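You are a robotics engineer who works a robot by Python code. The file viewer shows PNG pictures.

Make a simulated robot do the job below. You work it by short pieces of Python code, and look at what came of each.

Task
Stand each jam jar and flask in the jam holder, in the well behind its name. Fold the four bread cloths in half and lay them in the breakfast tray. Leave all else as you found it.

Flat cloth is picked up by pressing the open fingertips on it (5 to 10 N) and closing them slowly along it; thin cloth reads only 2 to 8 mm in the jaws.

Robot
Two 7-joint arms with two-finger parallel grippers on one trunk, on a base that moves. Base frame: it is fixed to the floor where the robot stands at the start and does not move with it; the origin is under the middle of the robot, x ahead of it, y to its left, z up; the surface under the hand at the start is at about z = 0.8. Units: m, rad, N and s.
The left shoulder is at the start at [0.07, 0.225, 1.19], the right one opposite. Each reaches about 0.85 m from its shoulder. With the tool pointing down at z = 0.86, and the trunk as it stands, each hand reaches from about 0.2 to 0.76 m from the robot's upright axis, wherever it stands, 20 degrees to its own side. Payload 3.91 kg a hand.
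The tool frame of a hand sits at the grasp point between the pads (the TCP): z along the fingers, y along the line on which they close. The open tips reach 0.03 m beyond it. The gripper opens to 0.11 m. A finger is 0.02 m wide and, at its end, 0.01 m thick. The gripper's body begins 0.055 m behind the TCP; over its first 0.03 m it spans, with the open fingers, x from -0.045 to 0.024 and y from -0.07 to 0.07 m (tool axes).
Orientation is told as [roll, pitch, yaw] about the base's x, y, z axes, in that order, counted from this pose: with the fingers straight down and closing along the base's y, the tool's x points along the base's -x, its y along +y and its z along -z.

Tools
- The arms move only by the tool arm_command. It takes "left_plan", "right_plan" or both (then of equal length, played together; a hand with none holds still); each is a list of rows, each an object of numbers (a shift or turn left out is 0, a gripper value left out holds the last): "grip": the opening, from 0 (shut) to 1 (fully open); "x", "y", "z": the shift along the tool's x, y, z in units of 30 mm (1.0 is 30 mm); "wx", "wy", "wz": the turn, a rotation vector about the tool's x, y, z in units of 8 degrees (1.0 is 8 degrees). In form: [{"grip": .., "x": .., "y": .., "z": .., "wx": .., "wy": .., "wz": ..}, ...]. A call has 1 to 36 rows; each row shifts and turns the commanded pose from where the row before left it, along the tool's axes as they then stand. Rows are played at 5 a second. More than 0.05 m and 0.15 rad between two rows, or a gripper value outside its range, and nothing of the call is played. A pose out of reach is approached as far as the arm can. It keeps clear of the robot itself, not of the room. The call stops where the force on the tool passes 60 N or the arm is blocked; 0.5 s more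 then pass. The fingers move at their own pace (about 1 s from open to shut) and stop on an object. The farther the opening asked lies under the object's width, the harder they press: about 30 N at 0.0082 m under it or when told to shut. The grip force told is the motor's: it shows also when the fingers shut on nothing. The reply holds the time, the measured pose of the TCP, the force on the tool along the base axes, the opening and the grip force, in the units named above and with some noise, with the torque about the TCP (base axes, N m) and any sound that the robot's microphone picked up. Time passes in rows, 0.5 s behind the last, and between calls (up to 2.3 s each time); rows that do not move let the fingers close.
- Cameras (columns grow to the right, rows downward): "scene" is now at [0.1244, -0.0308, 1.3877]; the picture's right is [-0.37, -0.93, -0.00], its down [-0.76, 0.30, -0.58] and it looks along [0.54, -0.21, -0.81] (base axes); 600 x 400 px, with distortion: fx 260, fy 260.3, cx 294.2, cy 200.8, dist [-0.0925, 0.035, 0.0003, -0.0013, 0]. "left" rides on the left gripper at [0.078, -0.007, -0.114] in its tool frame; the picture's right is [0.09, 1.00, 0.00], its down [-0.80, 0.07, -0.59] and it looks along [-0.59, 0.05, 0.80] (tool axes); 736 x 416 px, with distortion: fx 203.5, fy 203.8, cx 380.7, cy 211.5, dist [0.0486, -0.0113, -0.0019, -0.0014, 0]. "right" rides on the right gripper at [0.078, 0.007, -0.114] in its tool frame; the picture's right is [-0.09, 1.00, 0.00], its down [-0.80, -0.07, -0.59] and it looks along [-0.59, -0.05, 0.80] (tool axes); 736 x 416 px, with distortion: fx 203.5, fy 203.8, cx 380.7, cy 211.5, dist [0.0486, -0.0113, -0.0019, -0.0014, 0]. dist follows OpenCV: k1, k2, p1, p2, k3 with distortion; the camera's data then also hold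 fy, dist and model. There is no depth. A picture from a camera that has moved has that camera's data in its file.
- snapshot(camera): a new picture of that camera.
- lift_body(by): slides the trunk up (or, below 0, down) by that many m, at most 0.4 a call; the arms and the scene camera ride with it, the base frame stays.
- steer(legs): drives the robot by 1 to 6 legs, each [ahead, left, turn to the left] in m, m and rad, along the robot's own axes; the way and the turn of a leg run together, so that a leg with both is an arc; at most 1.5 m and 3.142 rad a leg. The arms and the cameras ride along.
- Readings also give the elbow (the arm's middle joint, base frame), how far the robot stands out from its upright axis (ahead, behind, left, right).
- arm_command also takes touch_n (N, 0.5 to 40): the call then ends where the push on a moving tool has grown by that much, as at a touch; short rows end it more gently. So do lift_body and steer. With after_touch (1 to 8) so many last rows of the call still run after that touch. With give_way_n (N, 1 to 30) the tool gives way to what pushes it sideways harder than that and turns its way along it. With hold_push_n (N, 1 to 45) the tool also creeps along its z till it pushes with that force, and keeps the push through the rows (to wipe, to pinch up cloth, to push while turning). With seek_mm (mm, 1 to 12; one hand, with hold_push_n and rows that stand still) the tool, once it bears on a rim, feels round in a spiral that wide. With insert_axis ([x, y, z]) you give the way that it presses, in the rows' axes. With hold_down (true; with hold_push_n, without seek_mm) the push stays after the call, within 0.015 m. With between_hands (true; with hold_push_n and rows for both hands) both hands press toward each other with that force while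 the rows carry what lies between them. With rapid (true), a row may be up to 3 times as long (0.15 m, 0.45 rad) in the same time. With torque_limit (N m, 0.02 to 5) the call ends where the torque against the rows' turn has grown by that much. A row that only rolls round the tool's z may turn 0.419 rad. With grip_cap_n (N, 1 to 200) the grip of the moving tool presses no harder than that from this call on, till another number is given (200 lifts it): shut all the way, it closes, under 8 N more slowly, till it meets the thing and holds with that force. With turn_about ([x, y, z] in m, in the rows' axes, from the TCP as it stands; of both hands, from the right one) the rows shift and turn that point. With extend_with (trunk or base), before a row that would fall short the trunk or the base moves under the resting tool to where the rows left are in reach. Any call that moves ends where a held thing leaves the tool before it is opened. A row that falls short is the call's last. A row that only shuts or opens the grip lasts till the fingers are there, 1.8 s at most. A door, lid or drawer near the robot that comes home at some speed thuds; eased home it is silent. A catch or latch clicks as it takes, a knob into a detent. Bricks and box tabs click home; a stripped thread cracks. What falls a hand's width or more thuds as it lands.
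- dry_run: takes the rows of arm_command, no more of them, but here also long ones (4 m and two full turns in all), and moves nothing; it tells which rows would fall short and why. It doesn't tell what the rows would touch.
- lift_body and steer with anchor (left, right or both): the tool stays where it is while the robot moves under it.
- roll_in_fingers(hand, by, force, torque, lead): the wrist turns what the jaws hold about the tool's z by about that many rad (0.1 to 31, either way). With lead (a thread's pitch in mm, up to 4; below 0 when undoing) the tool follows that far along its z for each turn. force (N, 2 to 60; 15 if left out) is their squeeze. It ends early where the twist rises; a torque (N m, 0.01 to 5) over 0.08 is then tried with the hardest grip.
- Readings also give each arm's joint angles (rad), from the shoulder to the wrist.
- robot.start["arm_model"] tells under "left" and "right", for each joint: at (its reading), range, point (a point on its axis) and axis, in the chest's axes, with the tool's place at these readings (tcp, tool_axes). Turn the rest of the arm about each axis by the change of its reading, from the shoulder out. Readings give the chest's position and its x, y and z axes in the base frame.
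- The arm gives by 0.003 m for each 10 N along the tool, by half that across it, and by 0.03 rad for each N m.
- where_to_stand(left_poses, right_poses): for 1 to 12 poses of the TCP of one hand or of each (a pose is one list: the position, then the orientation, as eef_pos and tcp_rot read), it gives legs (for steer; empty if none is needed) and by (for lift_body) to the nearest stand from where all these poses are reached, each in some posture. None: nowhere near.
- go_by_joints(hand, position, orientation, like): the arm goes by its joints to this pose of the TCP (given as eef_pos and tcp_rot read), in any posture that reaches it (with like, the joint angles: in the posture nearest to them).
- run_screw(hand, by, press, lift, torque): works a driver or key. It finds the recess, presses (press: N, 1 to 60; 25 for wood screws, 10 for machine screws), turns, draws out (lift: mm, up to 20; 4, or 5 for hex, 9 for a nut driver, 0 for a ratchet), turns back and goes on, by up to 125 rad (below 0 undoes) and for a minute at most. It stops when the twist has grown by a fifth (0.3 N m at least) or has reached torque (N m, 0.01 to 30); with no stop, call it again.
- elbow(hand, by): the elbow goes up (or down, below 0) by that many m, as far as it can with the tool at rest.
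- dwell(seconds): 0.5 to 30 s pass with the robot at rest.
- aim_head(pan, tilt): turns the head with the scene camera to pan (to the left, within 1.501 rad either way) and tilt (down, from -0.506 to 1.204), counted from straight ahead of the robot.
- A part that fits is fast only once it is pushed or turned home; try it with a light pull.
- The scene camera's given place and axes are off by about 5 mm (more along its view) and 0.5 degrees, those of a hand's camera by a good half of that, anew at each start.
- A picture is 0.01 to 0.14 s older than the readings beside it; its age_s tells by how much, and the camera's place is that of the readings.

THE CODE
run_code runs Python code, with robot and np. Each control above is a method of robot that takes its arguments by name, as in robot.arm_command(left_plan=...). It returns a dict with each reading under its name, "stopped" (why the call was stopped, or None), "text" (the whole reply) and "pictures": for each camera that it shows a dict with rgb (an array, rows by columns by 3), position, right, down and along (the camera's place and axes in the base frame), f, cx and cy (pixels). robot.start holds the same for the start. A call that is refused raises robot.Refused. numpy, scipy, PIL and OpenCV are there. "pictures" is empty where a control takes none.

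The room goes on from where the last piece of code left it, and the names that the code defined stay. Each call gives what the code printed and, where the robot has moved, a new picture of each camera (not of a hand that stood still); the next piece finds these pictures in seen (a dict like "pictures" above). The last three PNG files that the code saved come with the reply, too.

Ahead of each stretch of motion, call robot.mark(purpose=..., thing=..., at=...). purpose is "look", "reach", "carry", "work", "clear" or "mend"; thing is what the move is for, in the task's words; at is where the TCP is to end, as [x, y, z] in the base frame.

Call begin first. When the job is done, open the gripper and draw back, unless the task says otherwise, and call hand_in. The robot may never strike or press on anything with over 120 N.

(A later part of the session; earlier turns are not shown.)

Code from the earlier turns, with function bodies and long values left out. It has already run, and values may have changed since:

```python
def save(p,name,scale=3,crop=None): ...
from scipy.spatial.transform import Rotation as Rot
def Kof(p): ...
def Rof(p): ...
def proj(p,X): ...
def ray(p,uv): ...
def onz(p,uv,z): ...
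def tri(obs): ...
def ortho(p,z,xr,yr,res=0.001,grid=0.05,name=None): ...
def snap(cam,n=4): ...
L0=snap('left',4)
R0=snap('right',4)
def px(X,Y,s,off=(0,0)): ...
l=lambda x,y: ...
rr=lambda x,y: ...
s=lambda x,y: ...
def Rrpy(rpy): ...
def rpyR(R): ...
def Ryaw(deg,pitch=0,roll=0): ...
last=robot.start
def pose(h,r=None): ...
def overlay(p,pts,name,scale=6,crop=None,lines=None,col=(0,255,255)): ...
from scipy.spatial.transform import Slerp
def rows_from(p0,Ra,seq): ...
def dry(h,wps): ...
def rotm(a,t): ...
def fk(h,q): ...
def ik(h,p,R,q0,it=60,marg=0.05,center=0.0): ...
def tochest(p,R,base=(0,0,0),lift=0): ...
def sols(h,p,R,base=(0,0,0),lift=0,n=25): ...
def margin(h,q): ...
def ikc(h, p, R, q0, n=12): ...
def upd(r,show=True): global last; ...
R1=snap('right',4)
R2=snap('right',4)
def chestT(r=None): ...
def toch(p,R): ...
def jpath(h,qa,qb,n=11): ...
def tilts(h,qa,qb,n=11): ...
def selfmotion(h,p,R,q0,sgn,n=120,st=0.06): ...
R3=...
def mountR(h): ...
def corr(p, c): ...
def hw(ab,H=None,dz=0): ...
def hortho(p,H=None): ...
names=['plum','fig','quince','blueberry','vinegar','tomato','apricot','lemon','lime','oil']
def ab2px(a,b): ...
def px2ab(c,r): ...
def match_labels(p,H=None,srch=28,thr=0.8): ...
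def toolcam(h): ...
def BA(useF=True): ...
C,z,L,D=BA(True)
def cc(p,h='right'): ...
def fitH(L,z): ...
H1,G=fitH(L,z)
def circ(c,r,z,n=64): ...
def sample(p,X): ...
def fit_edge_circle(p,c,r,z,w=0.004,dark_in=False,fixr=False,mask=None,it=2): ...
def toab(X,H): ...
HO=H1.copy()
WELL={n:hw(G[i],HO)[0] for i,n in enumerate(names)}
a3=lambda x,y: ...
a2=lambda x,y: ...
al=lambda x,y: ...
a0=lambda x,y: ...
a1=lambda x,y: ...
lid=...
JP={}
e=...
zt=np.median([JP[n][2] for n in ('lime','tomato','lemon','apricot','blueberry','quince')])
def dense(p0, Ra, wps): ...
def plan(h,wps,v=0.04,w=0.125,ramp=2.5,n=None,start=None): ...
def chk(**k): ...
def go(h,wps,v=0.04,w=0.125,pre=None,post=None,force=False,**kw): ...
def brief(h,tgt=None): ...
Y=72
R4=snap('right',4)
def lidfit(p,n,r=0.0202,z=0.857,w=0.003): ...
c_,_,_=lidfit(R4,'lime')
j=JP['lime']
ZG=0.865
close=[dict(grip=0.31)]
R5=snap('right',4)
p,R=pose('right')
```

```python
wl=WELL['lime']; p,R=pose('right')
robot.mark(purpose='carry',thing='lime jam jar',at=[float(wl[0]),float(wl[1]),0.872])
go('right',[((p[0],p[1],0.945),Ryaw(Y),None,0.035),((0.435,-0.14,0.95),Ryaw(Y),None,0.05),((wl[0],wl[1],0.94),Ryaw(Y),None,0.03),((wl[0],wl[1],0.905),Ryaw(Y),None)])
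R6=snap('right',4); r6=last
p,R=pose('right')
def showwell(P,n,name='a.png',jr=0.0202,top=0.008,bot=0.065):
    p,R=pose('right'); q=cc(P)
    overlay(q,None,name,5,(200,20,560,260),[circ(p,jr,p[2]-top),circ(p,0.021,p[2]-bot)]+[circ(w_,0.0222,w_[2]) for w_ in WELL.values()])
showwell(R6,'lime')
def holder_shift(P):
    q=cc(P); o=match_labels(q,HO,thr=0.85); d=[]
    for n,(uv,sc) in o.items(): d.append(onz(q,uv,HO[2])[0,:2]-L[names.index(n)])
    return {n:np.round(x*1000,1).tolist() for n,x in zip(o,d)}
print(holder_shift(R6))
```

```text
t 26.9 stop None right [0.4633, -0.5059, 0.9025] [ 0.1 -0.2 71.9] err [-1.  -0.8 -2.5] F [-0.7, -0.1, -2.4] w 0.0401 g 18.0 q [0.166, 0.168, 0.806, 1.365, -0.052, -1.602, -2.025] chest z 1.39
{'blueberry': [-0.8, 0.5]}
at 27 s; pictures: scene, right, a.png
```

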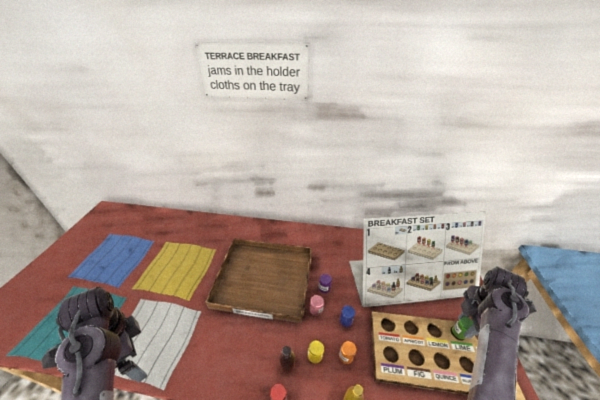

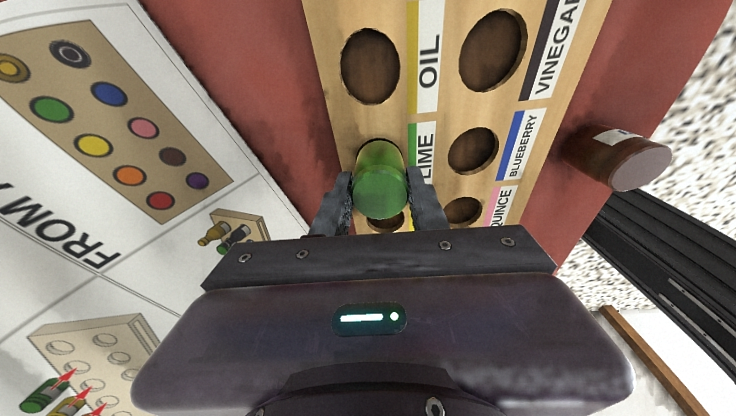

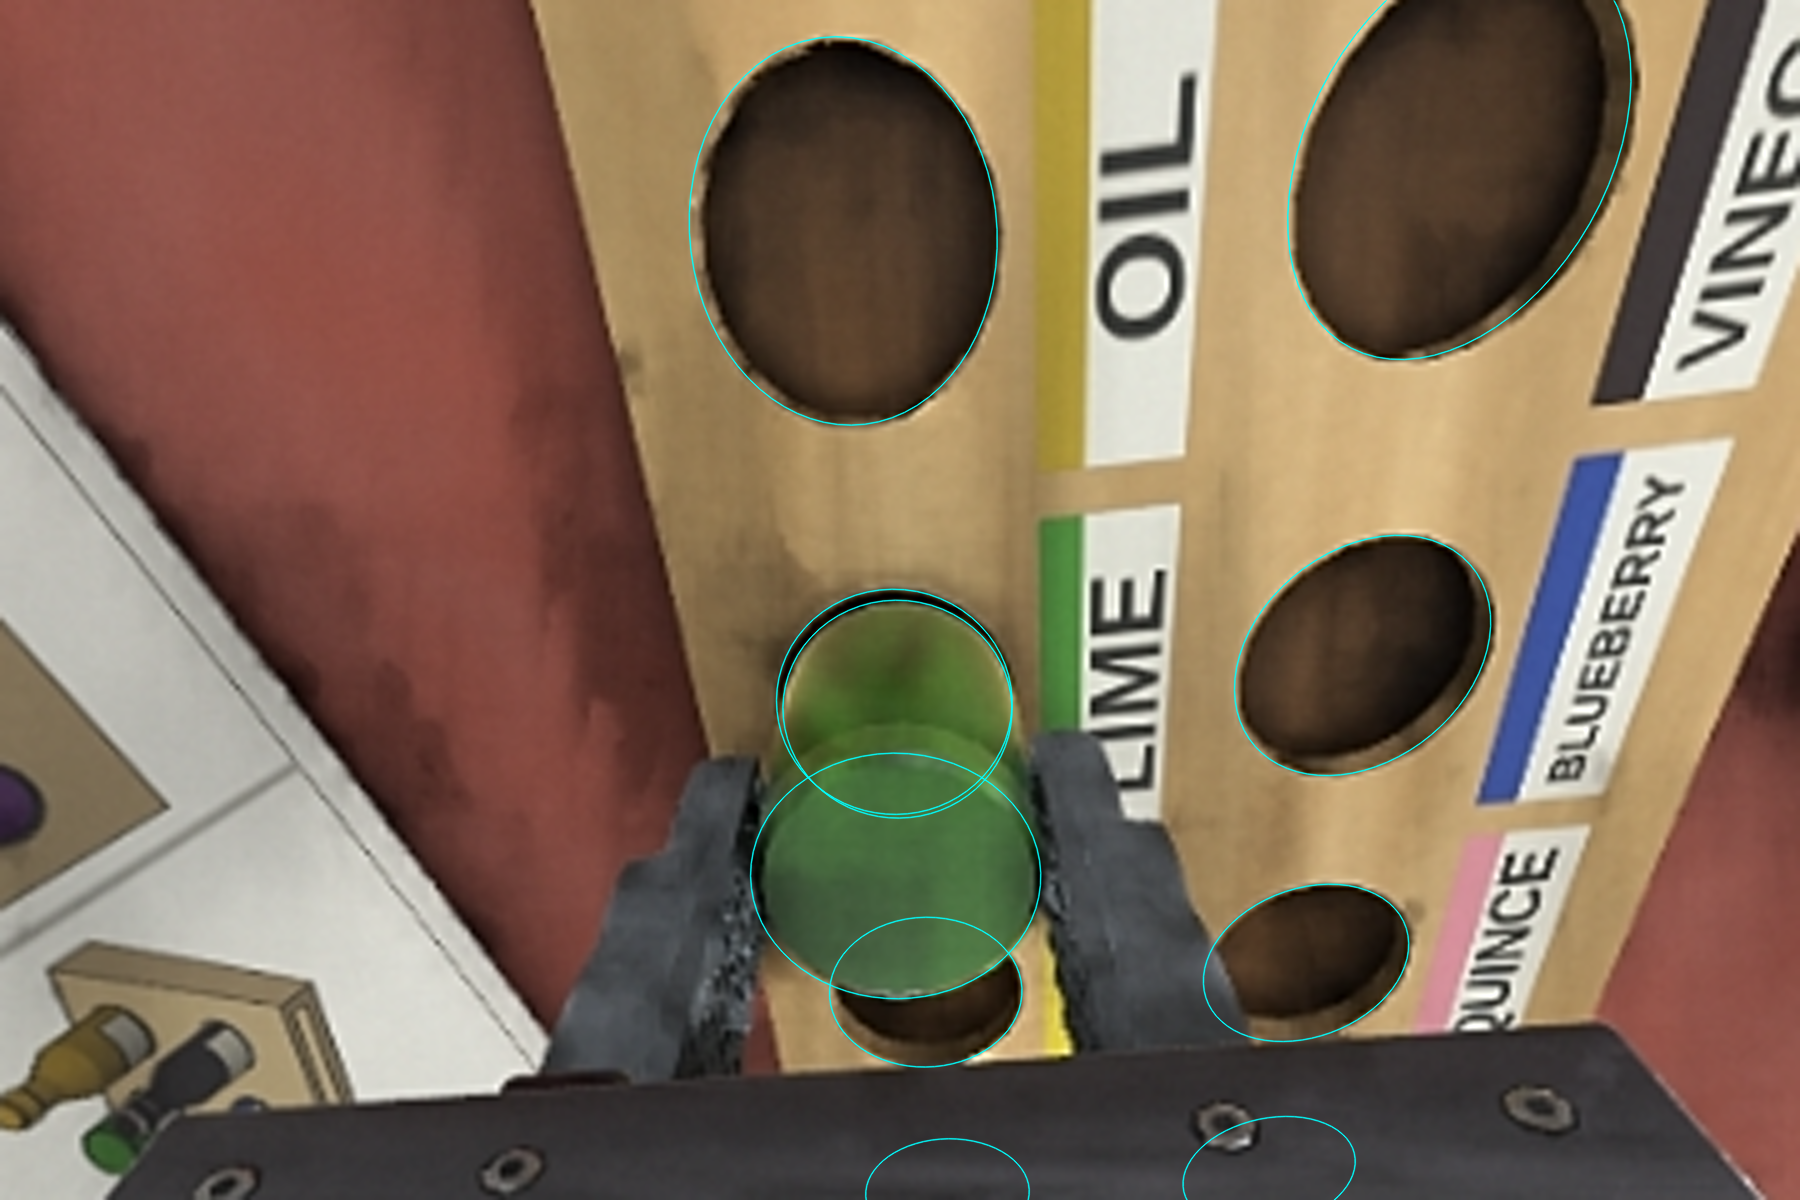

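```python
def well_shift(P,n,empty):
    q=cc(P); out=[]; cam=q['position']
    for m in empty:
        if m==n: continue
        c0=WELL[m]; uv=proj(q,circ(c0,0.0222,c0[2],12))
        if np.linalg.norm(c0-WELL[n])>0.125 or uv[:,1].max()>222 or uv[:,1].min()<-15 or uv[:,0].min()<0 or uv[:,0].max()>735: continue
        az=np.arctan2(*(cam-c0)[[1,0]])
        try: c_,r_,ok=fit_edge_circle(q,c0,0.0221,c0[2],w=0.003,dark_in=True,fixr=True,mask=lambda t:np.cos(t-az)>-0.4)
        except Exception: continue
        out.append((m,np.round((c_-c0[:2])*1000,1).tolist(),round(float(ok),2)))
    return out
EMPTY=list(names)
print(well_shift(R6,'lime',EMPTY))
DW=np.array([-0.0008,0.0004])
wl=WELL['lime'][:2]+DW
r=go('right',[((wl[0],wl[1],0.900),Ryaw(Y),None,0),((wl[0],wl[1],0.866),Ryaw(Y),None)],v=0.005,touch_n=6)
print(r['text'][:400])
```

```text
[('blueberry', [-0.7, 0.3], 0.93), ('vinegar', [-0.6, 0.7], 0.96), ('oil', [-0.4, 0.5], 0.93)]
t 29.0 stop stopped in row 8 (right hand): the force on the tool changed by as much as was asked; the commanded pose now lies on the row's line, as far along as the tool got right [0.4631, -0.5037, 0.8789] [ 0.2 -0.2 71.9] err [-0.4  1.  12.9] F [0.5, 1.7, -1.2] w 0.0401 g 18.0 q [0.164, 0.169, 0.803, 1.3, -0.058, -1.538, -2.014] chest z 1.39
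time: 29.0
left_eef_pos: [0.5005, 0.3748, 0.9802]
left_tcp_rot: [0.0, 0.0, -1.047]
left_wrist_force: [1.3, -0.5, 1.1]
left_ft_torque: [-0.13, 0.1, 0.01]
left_width: 0.11
left_grasp_force: 0.0
left_joint angles: [-0.033, 0.023, 0.257, 1.88, 0.108, -1.854, -1.407]
left_elbow: [0.159, 0.281, 1.09]
right_eef_pos: [0.4631, -0.5037, 0.8789]
right_tcp_rot: [0.003, -0.004, 1.255]
right_wrist_force: [0.5,
at 29 s; pictures: scene, right
```

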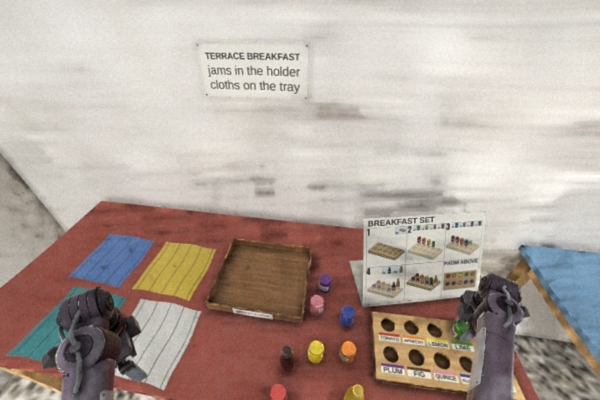

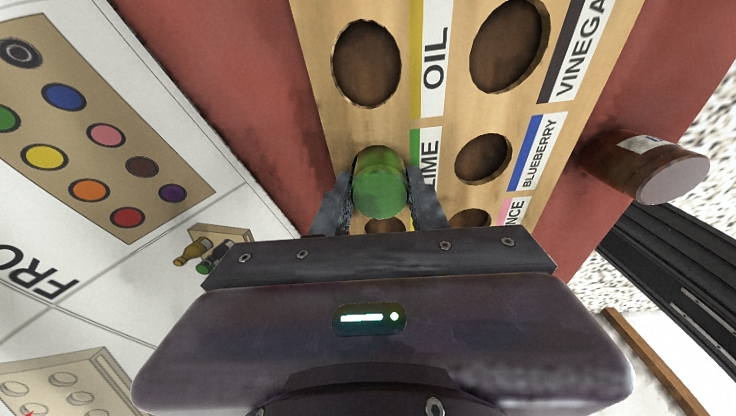

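```python
r=upd(robot.arm_command(right_plan=[dict(z=0.002/0.03)]*5,touch_n=9),False); brief('right')
R7=snap('right',3); showwell(R7,'lime')
```

```text
t 30.4 stop stopped in row 4 (right hand): the force on the tool changed by as much as was asked; the commanded pose now lies on the row's line, as far along as the tool got right [0.4631, -0.5038, 0.8789] [ 0.1 -0.2 71.9] err None F [1.6, 2.5, 1.5] w 0.0401 g 17.9 q [0.166, 0.171, 0.803, 1.297, -0.061, -1.536, -2.012] chest z 1.3899
at 30 s; pictures: scene, a.png
```

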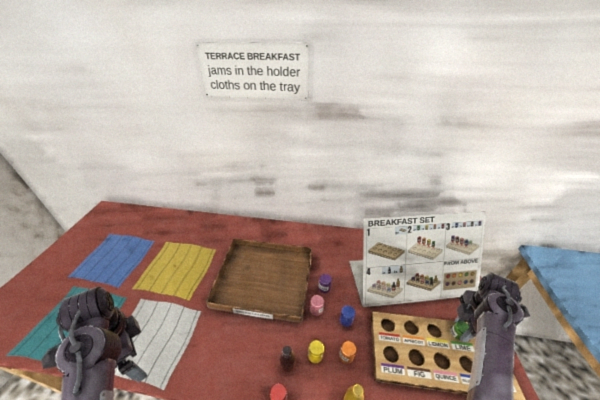

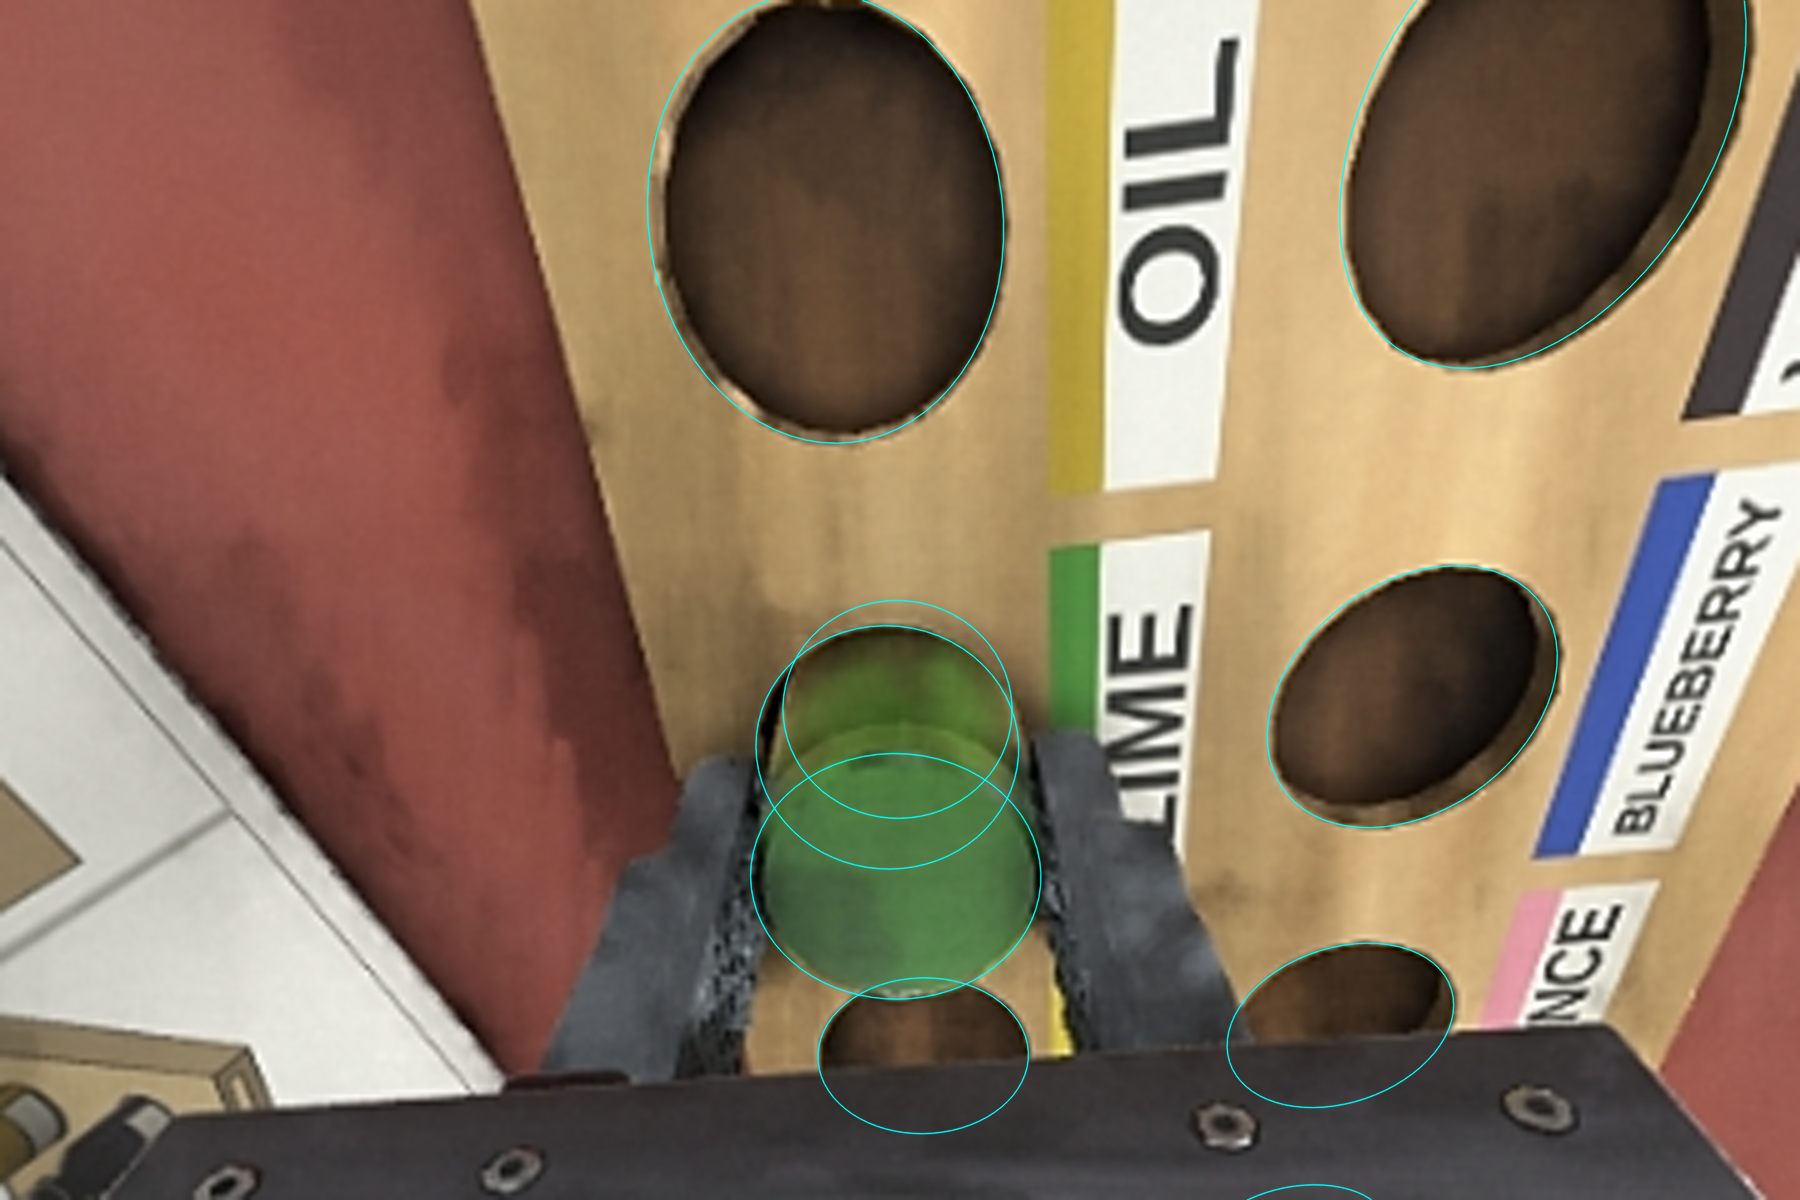

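```python
EMPTY.remove('lime')
for n in ('lemon','apricot','blueberry','quince','plum'):
    c_,r_,ok=lidfit(R4,n); JP[n][:2]=c_
JP['tomato'][:2]+=(-0.001,0); JP['oil'][:2]+=(-0.001,0); JP['vinegar'][:2]+=(-0.001,0)
PLR={'right':Ryaw(Y)}
def startpose(h):
    p,R=pose(h)
    if h in PLR and Rot.from_matrix(PLR[h].T@R).magnitude()<0.015:
        R=Slerp([0,1],Rot.from_matrix([PLR[h],R]))(0.5).as_matrix()
    return p,R
def go(h,wps,v=0.04,w=0.125,pre=None,post=None,force=False,**kw):
    rows,seq=plan(h,wps,v,w,start=startpose(h)); rows=(pre or [])+rows+(post or [])
    t=chk(**{h+'_plan':rows})
    if 'every row is in reach' not in t and not force: print('NOT MOVED:',t); return None
    r=upd(robot.arm_command(**{h+'_plan':rows},**kw),False); PLR[h]=seq[-1][1]; brief(h,seq[-1][0]); return r
OPEN=0.56
def inhand(P,zt=0.857,r0=0.0197):
    p,R=pose('right'); c_,r_,ok=fit_edge_circle(cc(P),p,r0,zt,w=0.003)
    return c_-p[:2],r_,ok
GR={}
def pick(n,thing,yaw=Y,via=(),zg=ZG,zc=0.945,opening=OPEN,shut=0.31,release=True):
    j=JP[n]; p,R=pose('right')
    robot.mark(purpose='reach',thing=thing,at=[float(j[0]),float(j[1]),zg])
    wps=[((p[0],p[1],zc),PLR['right'],opening,0.03)]+list(via)+[((j[0],j[1],zc),Ryaw(yaw),opening,0.03),((j[0],j[1],zg),Ryaw(yaw),opening)]
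    r=go('right',wps,pre=[dict(grip=opening)] if release else None,post=[dict(grip=shut)])
    if r is None: return None
    P=snap('right',3); p,R=pose('right'); fl=n in('oil','vinegar')
    d,r_,ok=inhand(P,j[2],0.012 if fl else 0.0197); print('in hand',np.round(d*1000,1),round(r_*1000,1),round(ok,2))
    GR.update(n=n,bot=p[2]-0.80,top=p[2]-j[2],d=R[:2,:2].T@d,P=P)
    overlay(cc(P),None,'a.png',5,(280,100,480,260),[circ(p[:2]+d,r_,j[2]),circ(p[:2]+d,0.021,0.80)])
    return r
pick('lemon','lemon jam jar')
```

```text
t 36.5 stop None right [0.4893, -0.0721, 0.8635] [ 0.3  0.  71.9] err [ 0.2 -0.5 -1.5] F [1.5, 3.3, 0.7] w 0.0405 g 21.0 q [-0.077, 0.019, -0.328, 1.607, 0.133, -1.529, -1.059] chest z 1.3903
in hand [-0.5 -0. ] 20.2 0.6
at 37 s; pictures: scene, right, a.png
```

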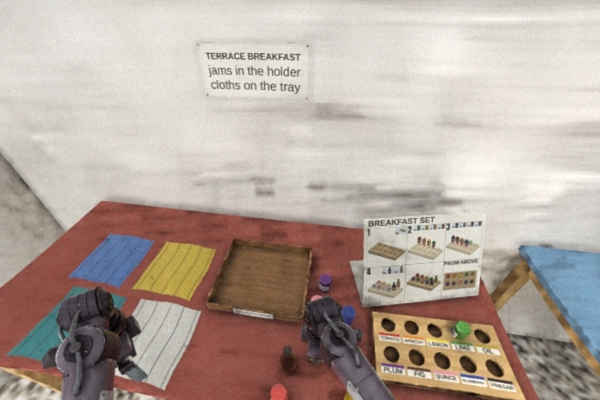

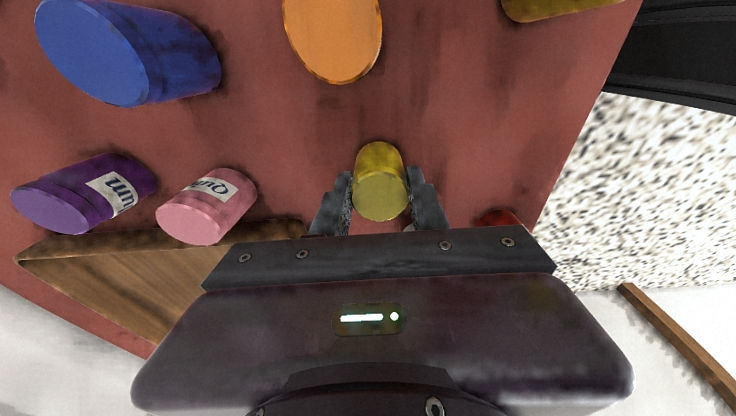

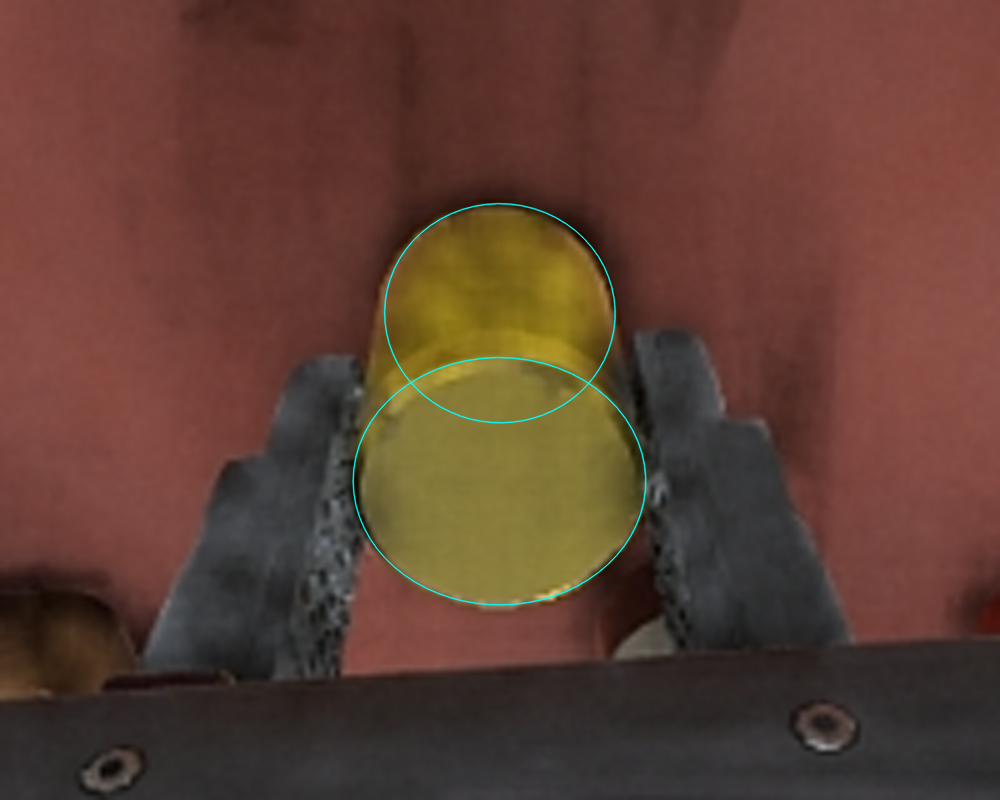

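```python
DW=np.array([-0.0005,0.0006]); ZF=0.8135
def place(n,thing,yaw=Y,via=(),zb=0.887,hov=0.841):
    p,R=pose('right'); b=GR['bot']; Rt=Ryaw(yaw); d=Rt[:2,:2]@GR['d']*np.array([1,1]); 
    wl=WELL[n][:2]+DW-d
    robot.mark(purpose='carry',thing=thing,at=[float(wl[0]),float(wl[1]),ZF+b])
    wps=[((p[0],p[1],zb+b),PLR['right'],None,0.03)]+list(via)+[((wl[0],wl[1],zb+b),Rt,None,0.025),((wl[0],wl[1],hov+b),Rt,None)]
    if go('right',wps) is None: return None
    P=snap('right',3); GR['Ph']=P; ws=well_shift(P,n,EMPTY); print(ws)
    p,R=pose('right'); d2,r_,ok=inhand(P,p[2]-GR['top'],0.012 if n in('oil','vinegar') else 0.0197); print('in hand',np.round(d2*1000,1),round(ok,2))
    good=[w_[1] for w_ in ws if w_[2]>0.8]
    if good: wl=WELL[n][:2]+0.5*(DW+np.mean(good,0)/1000)-d
    if np.linalg.norm(d2-d)>0.002: print('jar moved in hand'); showwell(P,n,top=GR['top'],bot=b); return None
    return lower(n,wl,Rt)
def lower(n,wl,Rt):
    b=GR['bot']; p,R=pose('right')
    r=go('right',[((wl[0],wl[1],min(p[2]-0.002,0.837+b)),Rt,None,0),((wl[0],wl[1],ZF+b-0.005),Rt,None)],v=0.005,touch_n=7)
    zb=last['right_eef_pos'][2]-b; print('bottom at',round(zb,4))
    ok=abs(zb-ZF)<0.003
    if ok and n in EMPTY: EMPTY.remove(n)
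    return ok
ok=place('lemon','lemon jam jar'); print(ok)
```

```text
t 40.5 stop None right [0.4854, -0.4378, 0.9057] [-0.3  0.2 72. ] err [-0.1 -0.   1.2] F [-1.0, 0.5, -0.8] w 0.0405 g 20.3 q [0.105, 0.079, 0.674, 1.499, -0.105, -1.623, -1.829] chest z 1.3903
[('quince', [-0.6, 0.4], 0.98), ('blueberry', [-0.7, 0.6], 0.98)]
in hand [-1.1  0.1] 0.57
t 43.1 stop stopped in row 10 (right hand): the force on the tool changed by as much as was asked; the commanded pose now lies on the row's line, as far along as the tool got right [0.485, -0.4381, 0.8772] [-0.1  0.2 71.9] err [-0.5 -0.3  5.2] F [1.4, 0.8, 0.0] w 0.0405 g 20.5 q [0.105, 0.087, 0.67, 1.414, -0.11, -1.546, -1.82] chest z 1.3902
bottom at 0.8137
True
at 43 s; pictures: scene, right
```

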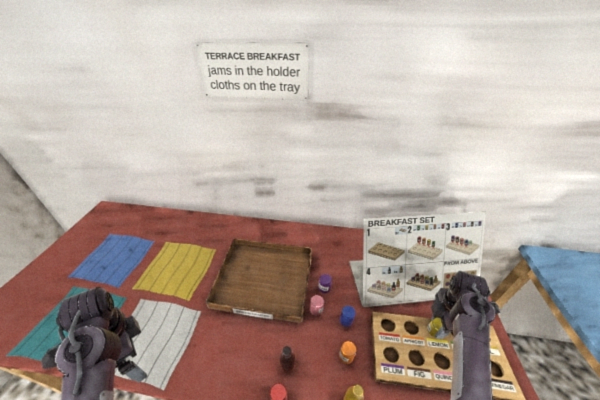

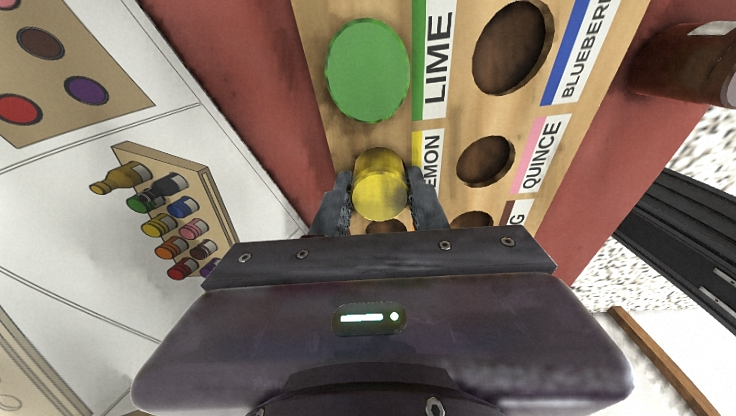

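```python
r=pick('apricot','apricot jam jar')
if r is not None and 0.038<r['right_width']<0.043 and np.linalg.norm(GR['d'])<0.003:
    print(place('apricot','apricot jam jar'))
```

```text
t 48.6 stop None right [0.4719, -0.1587, 0.8648] [ 0.2  0.1 71.9] err [-0.5  0.6 -0.2] F [1.0, 0.8, -0.2] w 0.0403 g 17.9 q [-0.192, 0.014, -0.058, 1.717, -0.044, -1.527, -1.152] chest z 1.3903
in hand [0.  0.9] 19.4 0.85
t 52.0 stop None right [0.5069, -0.3726, 0.9054] [ 0.1 -0.1 72. ] err [ 0.7 -0.6 -0.4] F [0.2, 0.3, -0.3] w 0.0403 g 18.3 q [0.072, 0.03, 0.525, 1.56, -0.119, -1.637, -1.663] chest z 1.3905
[('fig', [-0.7, 0.4], 1.0), ('quince', [-0.6, 0.6], 1.0)]
in hand [-0.5 -0.4] 0.53
t 54.4 stop stopped in row 9 (right hand): the force on the tool changed by as much as was asked; the commanded pose now lies on the row's line, as far along as the tool got right [0.5061, -0.372, 0.8784] [ 0.1 -0.1 72. ] err [-0.1  0.   5.1] F [1.4, 0.8, -1.4] w 0.0403 g 18.6 q [0.066, 0.037, 0.518, 1.485, -0.122, -1.56, -1.655] chest z 1.3904
bottom at 0.8136
True
at 54 s; pictures: scene, right, a.png
```

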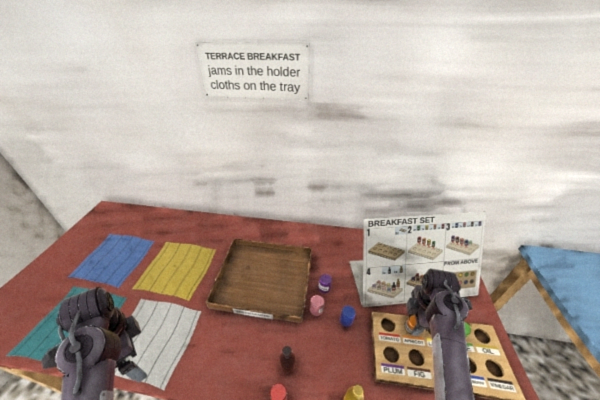

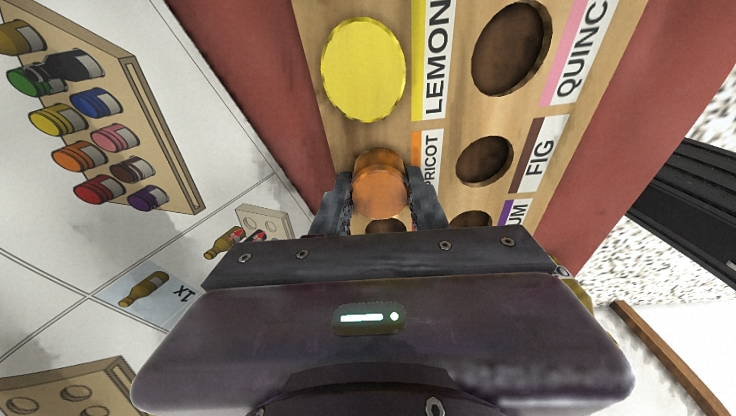

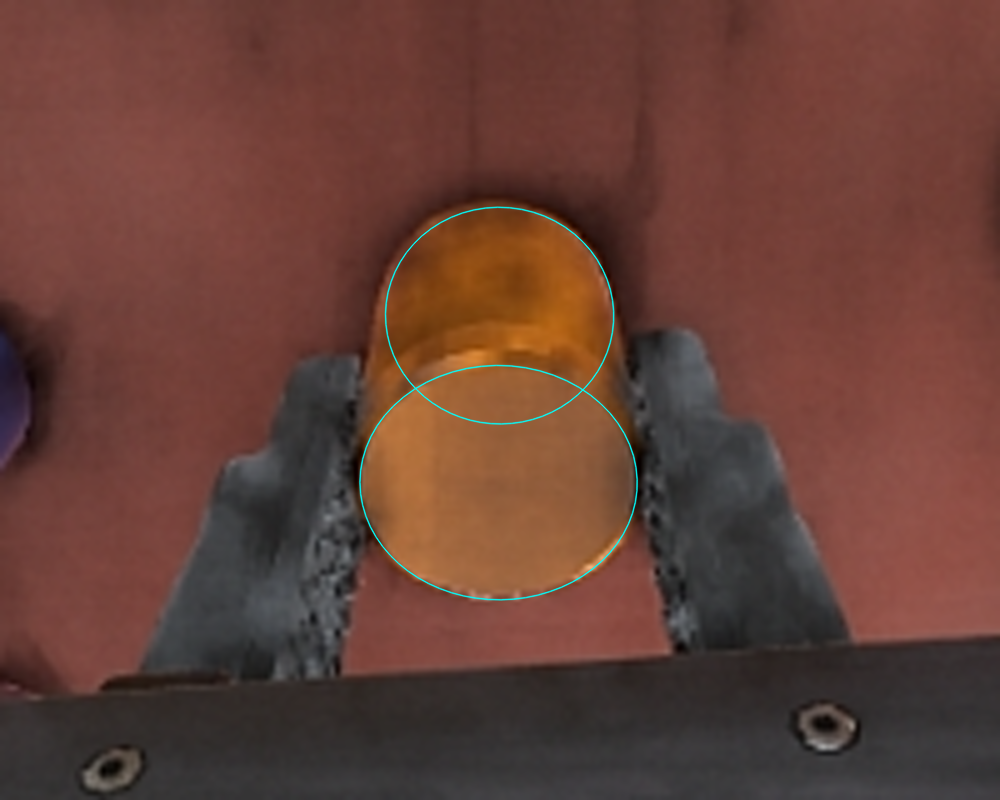

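```python
def inhand(P,zt=0.857,r0=0.0202):
    p,R=pose('right'); r0=0.012 if r0<0.015 else 0.0202
    c_,r_,ok=fit_edge_circle(cc(P),p,r0,zt,w=0.003,fixr=True)
    d=c_-p[:2]; ex=R[:2,0]/np.linalg.norm(R[:2,0]); dx=d@ex; dx=np.sign(dx)*max(abs(dx)-0.0004,0)
    return dx*ex+0.3*(d-(d@ex)*ex),r_,ok
r=pick('tomato','tomato jam jar',yaw=80,zc=0.95,via=[((0.43,-0.08,0.95),Ryaw(78),OPEN,0.05)])
if r is not None and 0.038<r['right_width']<0.043 and np.linalg.norm(GR['d'])<0.003:
    print(place('tomato','tomato jam jar',via=[((0.425,-0.07,0.952),Ryaw(78),None,0.05)]))
```

```text
t 60.3 stop None right [0.3986, 0.0448, 0.8642] [-0.1  0.  80. ] err [-0.7  0.8 -0.8] F [0.7, -0.1, 4.8] w 0.0405 g 20.7 q [-0.11, 0.105, -0.721, 1.679, -0.077, -1.522, -0.592] chest z 1.3906
in hand [ 0.2 -0. ] 20.2 0.67
t 64.3 stop None right [0.5281, -0.3051, 0.905] [-0.2  0.  72.3] err [ 0.8 -0.8 -0.2] F [1.8, -1.3, -0.1] w 0.0405 g 20.8 q [0.049, 0.009, 0.354, 1.588, -0.145, -1.632, -1.473] chest z 1.391
[('plum', [-0.7, 0.2], 0.93), ('fig', [-0.6, 0.5], 0.93)]
in hand [-0.3  0.1] 0.61
t 66.8 stop stopped in row 9 (right hand): the force on the tool changed by as much as was asked; the commanded pose now lies on the row's line, as far along as the tool got right [0.5268, -0.3044, 0.878] [-0.2  0.  71.8] err [-0.4  0.   5.3] F [0.8, -0.3, -0.5] w 0.0405 g 20.4 q [0.044, 0.017, 0.346, 1.515, -0.143, -1.557, -1.457] chest z 1.3909
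bottom at 0.8138
True
at 67 s; pictures: scene, right, a.png
```

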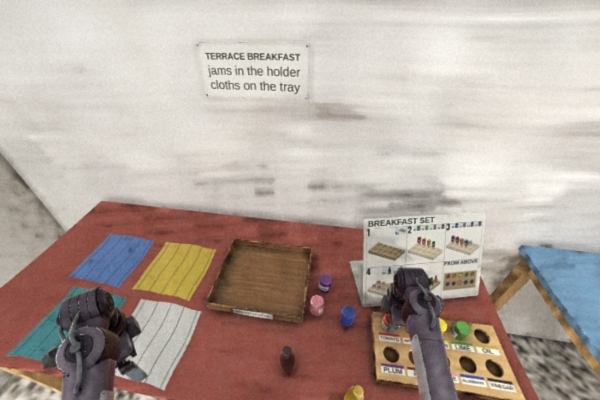

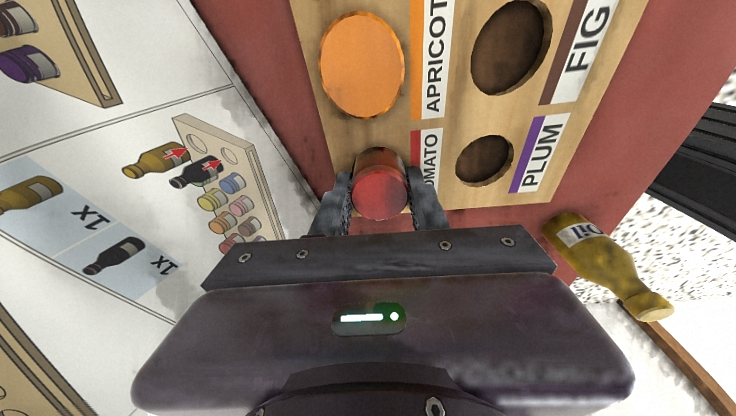

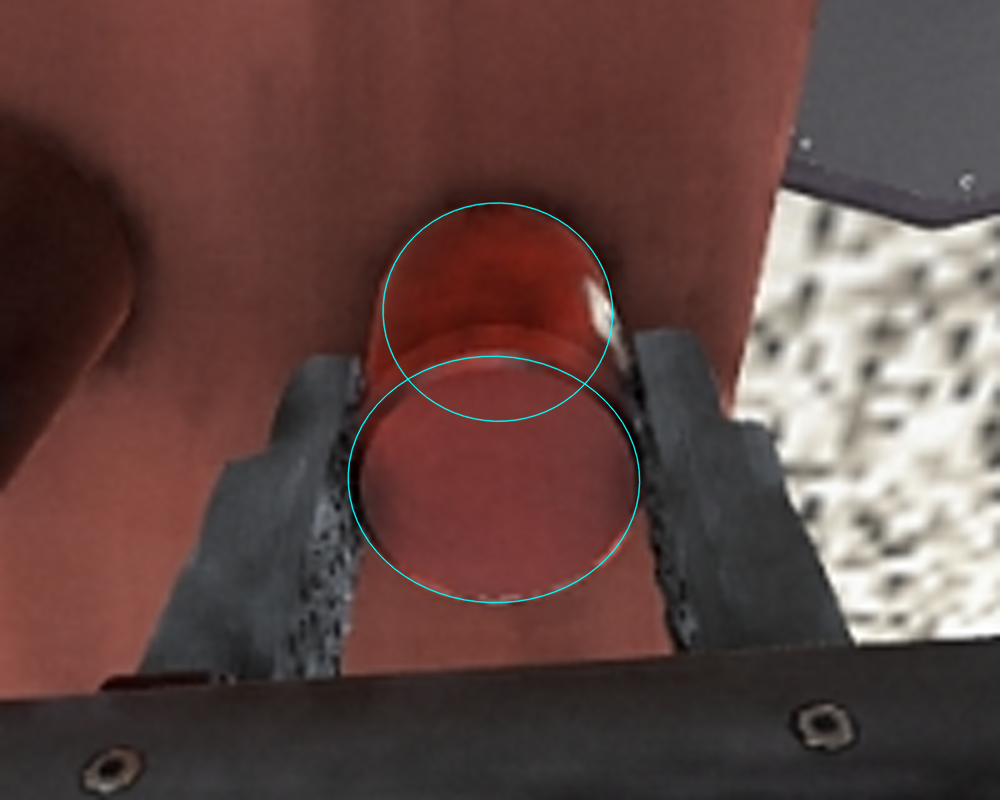

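```python
r=pick('blueberry','blueberry jam jar',zc=0.935)
if r is not None and 0.038<r['right_width']<0.043 and np.linalg.norm(GR['d'])<0.003:
    print(place('blueberry','blueberry jam jar'))
```

```text
t 71.0 stop None right [0.5769, -0.191, 0.8648] [ 0.1  0.2 71.8] err [ 0.2  0.1 -0.2] F [1.3, 0.1, 1.5] w 0.0399 g 18.2 q [0.157, 0.012, 0.031, 1.353, -0.086, -1.51, -1.203] chest z 1.391
in hand [-0.  0.] 20.2 0.58
t 74.1 stop None right [0.3833, -0.4796, 0.9042] [ 0.   0.1 72.3] err [ 0.9 -1.  -1.6] F [0.9, 0.9, -1.4] w 0.0401 g 17.6 q [0.012, -0.014, 0.979, 1.642, -0.271, -1.637, -1.972] chest z 1.3911
[('vinegar', [-1.0, 0.5], 0.84), ('oil', [-0.8, 0.4], 0.93)]
in hand [-0.1  0.2] 0.57
t 76.7 stop stopped in row 9 (right hand): the force on the tool changed by as much as was asked; the commanded pose now lies on the row's line, as far along as the tool got right [0.3822, -0.4795, 0.8783] [ 0.   0.1 72.3] err [ 0.  -0.8  5. ] F [-0.4, 2.1, -0.8] w 0.0401 g 18.2 q [-0.003, -0.002, 0.965, 1.569, -0.272, -1.562, -1.957] chest z 1.3911
bottom at 0.8135
True
at 77 s; pictures: scene, right, a.png
```

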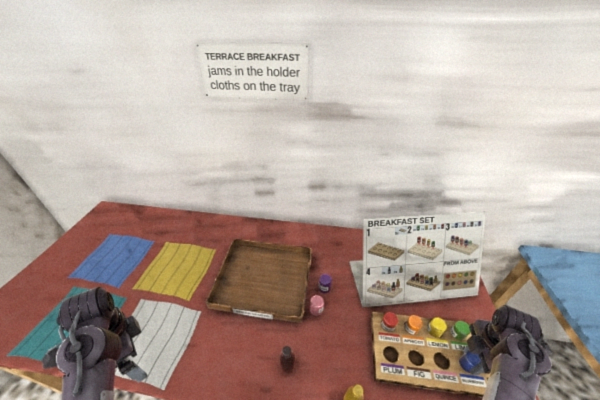

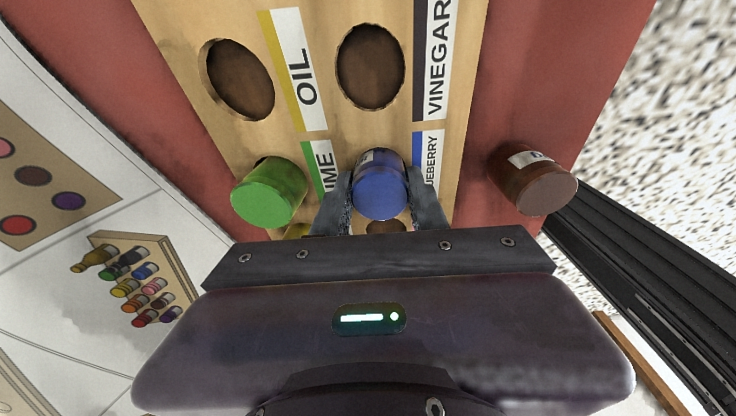

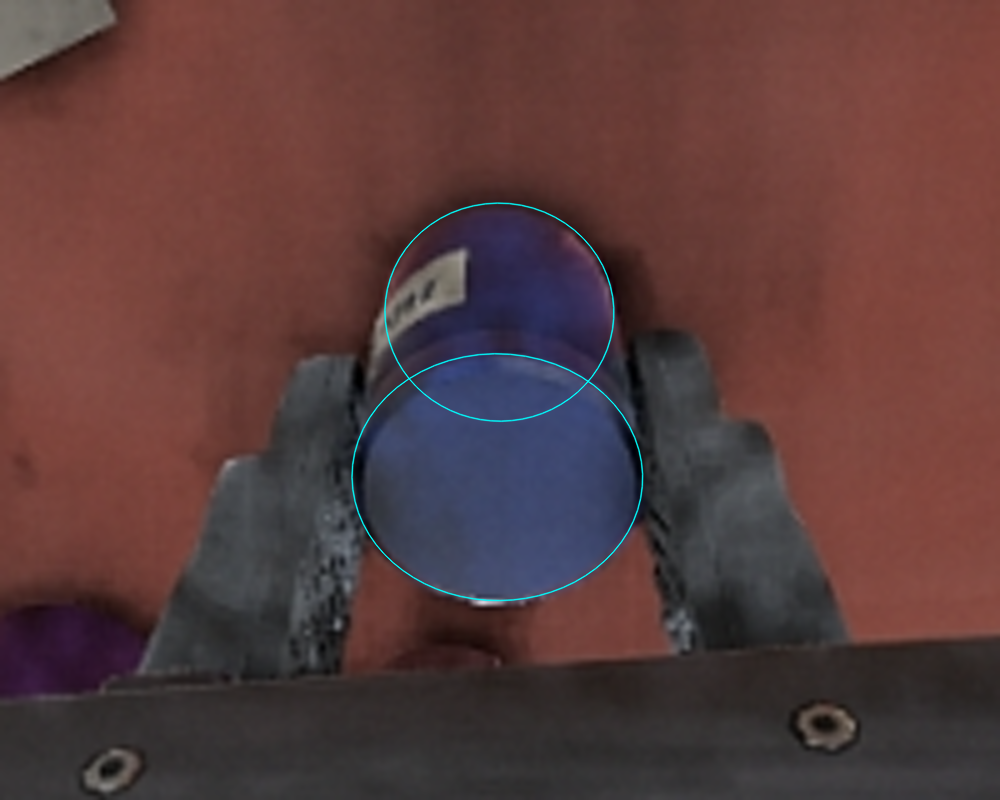

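```python
P=snap('right',3)
for Q in (P,GR['Ph'],R6):
    c_,r_,ok=lidfit(Q,'fig',w=0.004); print(c_,r_,ok)
JP['fig'][:2]=lidfit(P,'fig',w=0.004)[0]; print(np.round(JP['fig'],4).tolist())
overlay(cc(P),None,'b.png',6,(470,120,610,240),[circ(JP['fig'],0.0202,0.857),circ(JP['fig'],0.021,0.80)])
r=pick('quince','quince jam jar',zc=0.935)
if r is not None and 0.038<r['right_width']<0.043 and np.linalg.norm(GR['d'])<0.003:
    print(place('quince','quince jam jar'))
```

```text
[ 0.269 -0.424] 0.02033646067763009 0.7777777777777778
[ 0.269 -0.424] 0.020333728377460156 0.7777777777777778
[ 0.268 -0.422] 0.019115856455412552 0.6527777777777778
[0.2692, -0.424, 0.857]
t 82.3 stop None right [0.6283, -0.104, 0.8664] [ 0.  -0.1 71.8] err [0.7 0.6 1.4] F [1.8, 0.7, 4.4] w 0.0401 g 18.2 q [0.361, -0.049, -0.143, 1.094, -0.063, -1.456, -1.04] chest z 1.3912
in hand [-0.  0.] 20.2 0.6
t 85.7 stop None right [0.4034, -0.4128, 0.9059] [ 0.1 -0.1 71.9] err [-0.2 -0.9 -1.5] F [-0.2, -0.3, -2.3] w 0.0401 g 18.1 q [-0.072, -0.103, 0.81, 1.766, -0.236, -1.644, -1.834] chest z 1.3911
[]
in hand [ 0.3 -0.1] 0.57
t 88.1 stop stopped in row 9 (right hand): the force on the tool changed by as much as was asked; the commanded pose now lies on the row's line, as far along as the tool got right [0.4038, -0.4118, 0.8798] [ 0.  -0.1 71.8] err [0.2 0.1 4.9] F [0.8, 0.4, -0.7] w 0.0401 g 18.3 q [-0.084, -0.089, 0.794, 1.693, -0.237, -1.569, -1.815] chest z 1.391
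bottom at 0.8134
True
at 88 s; pictures: scene, right, b.png, a.png
```

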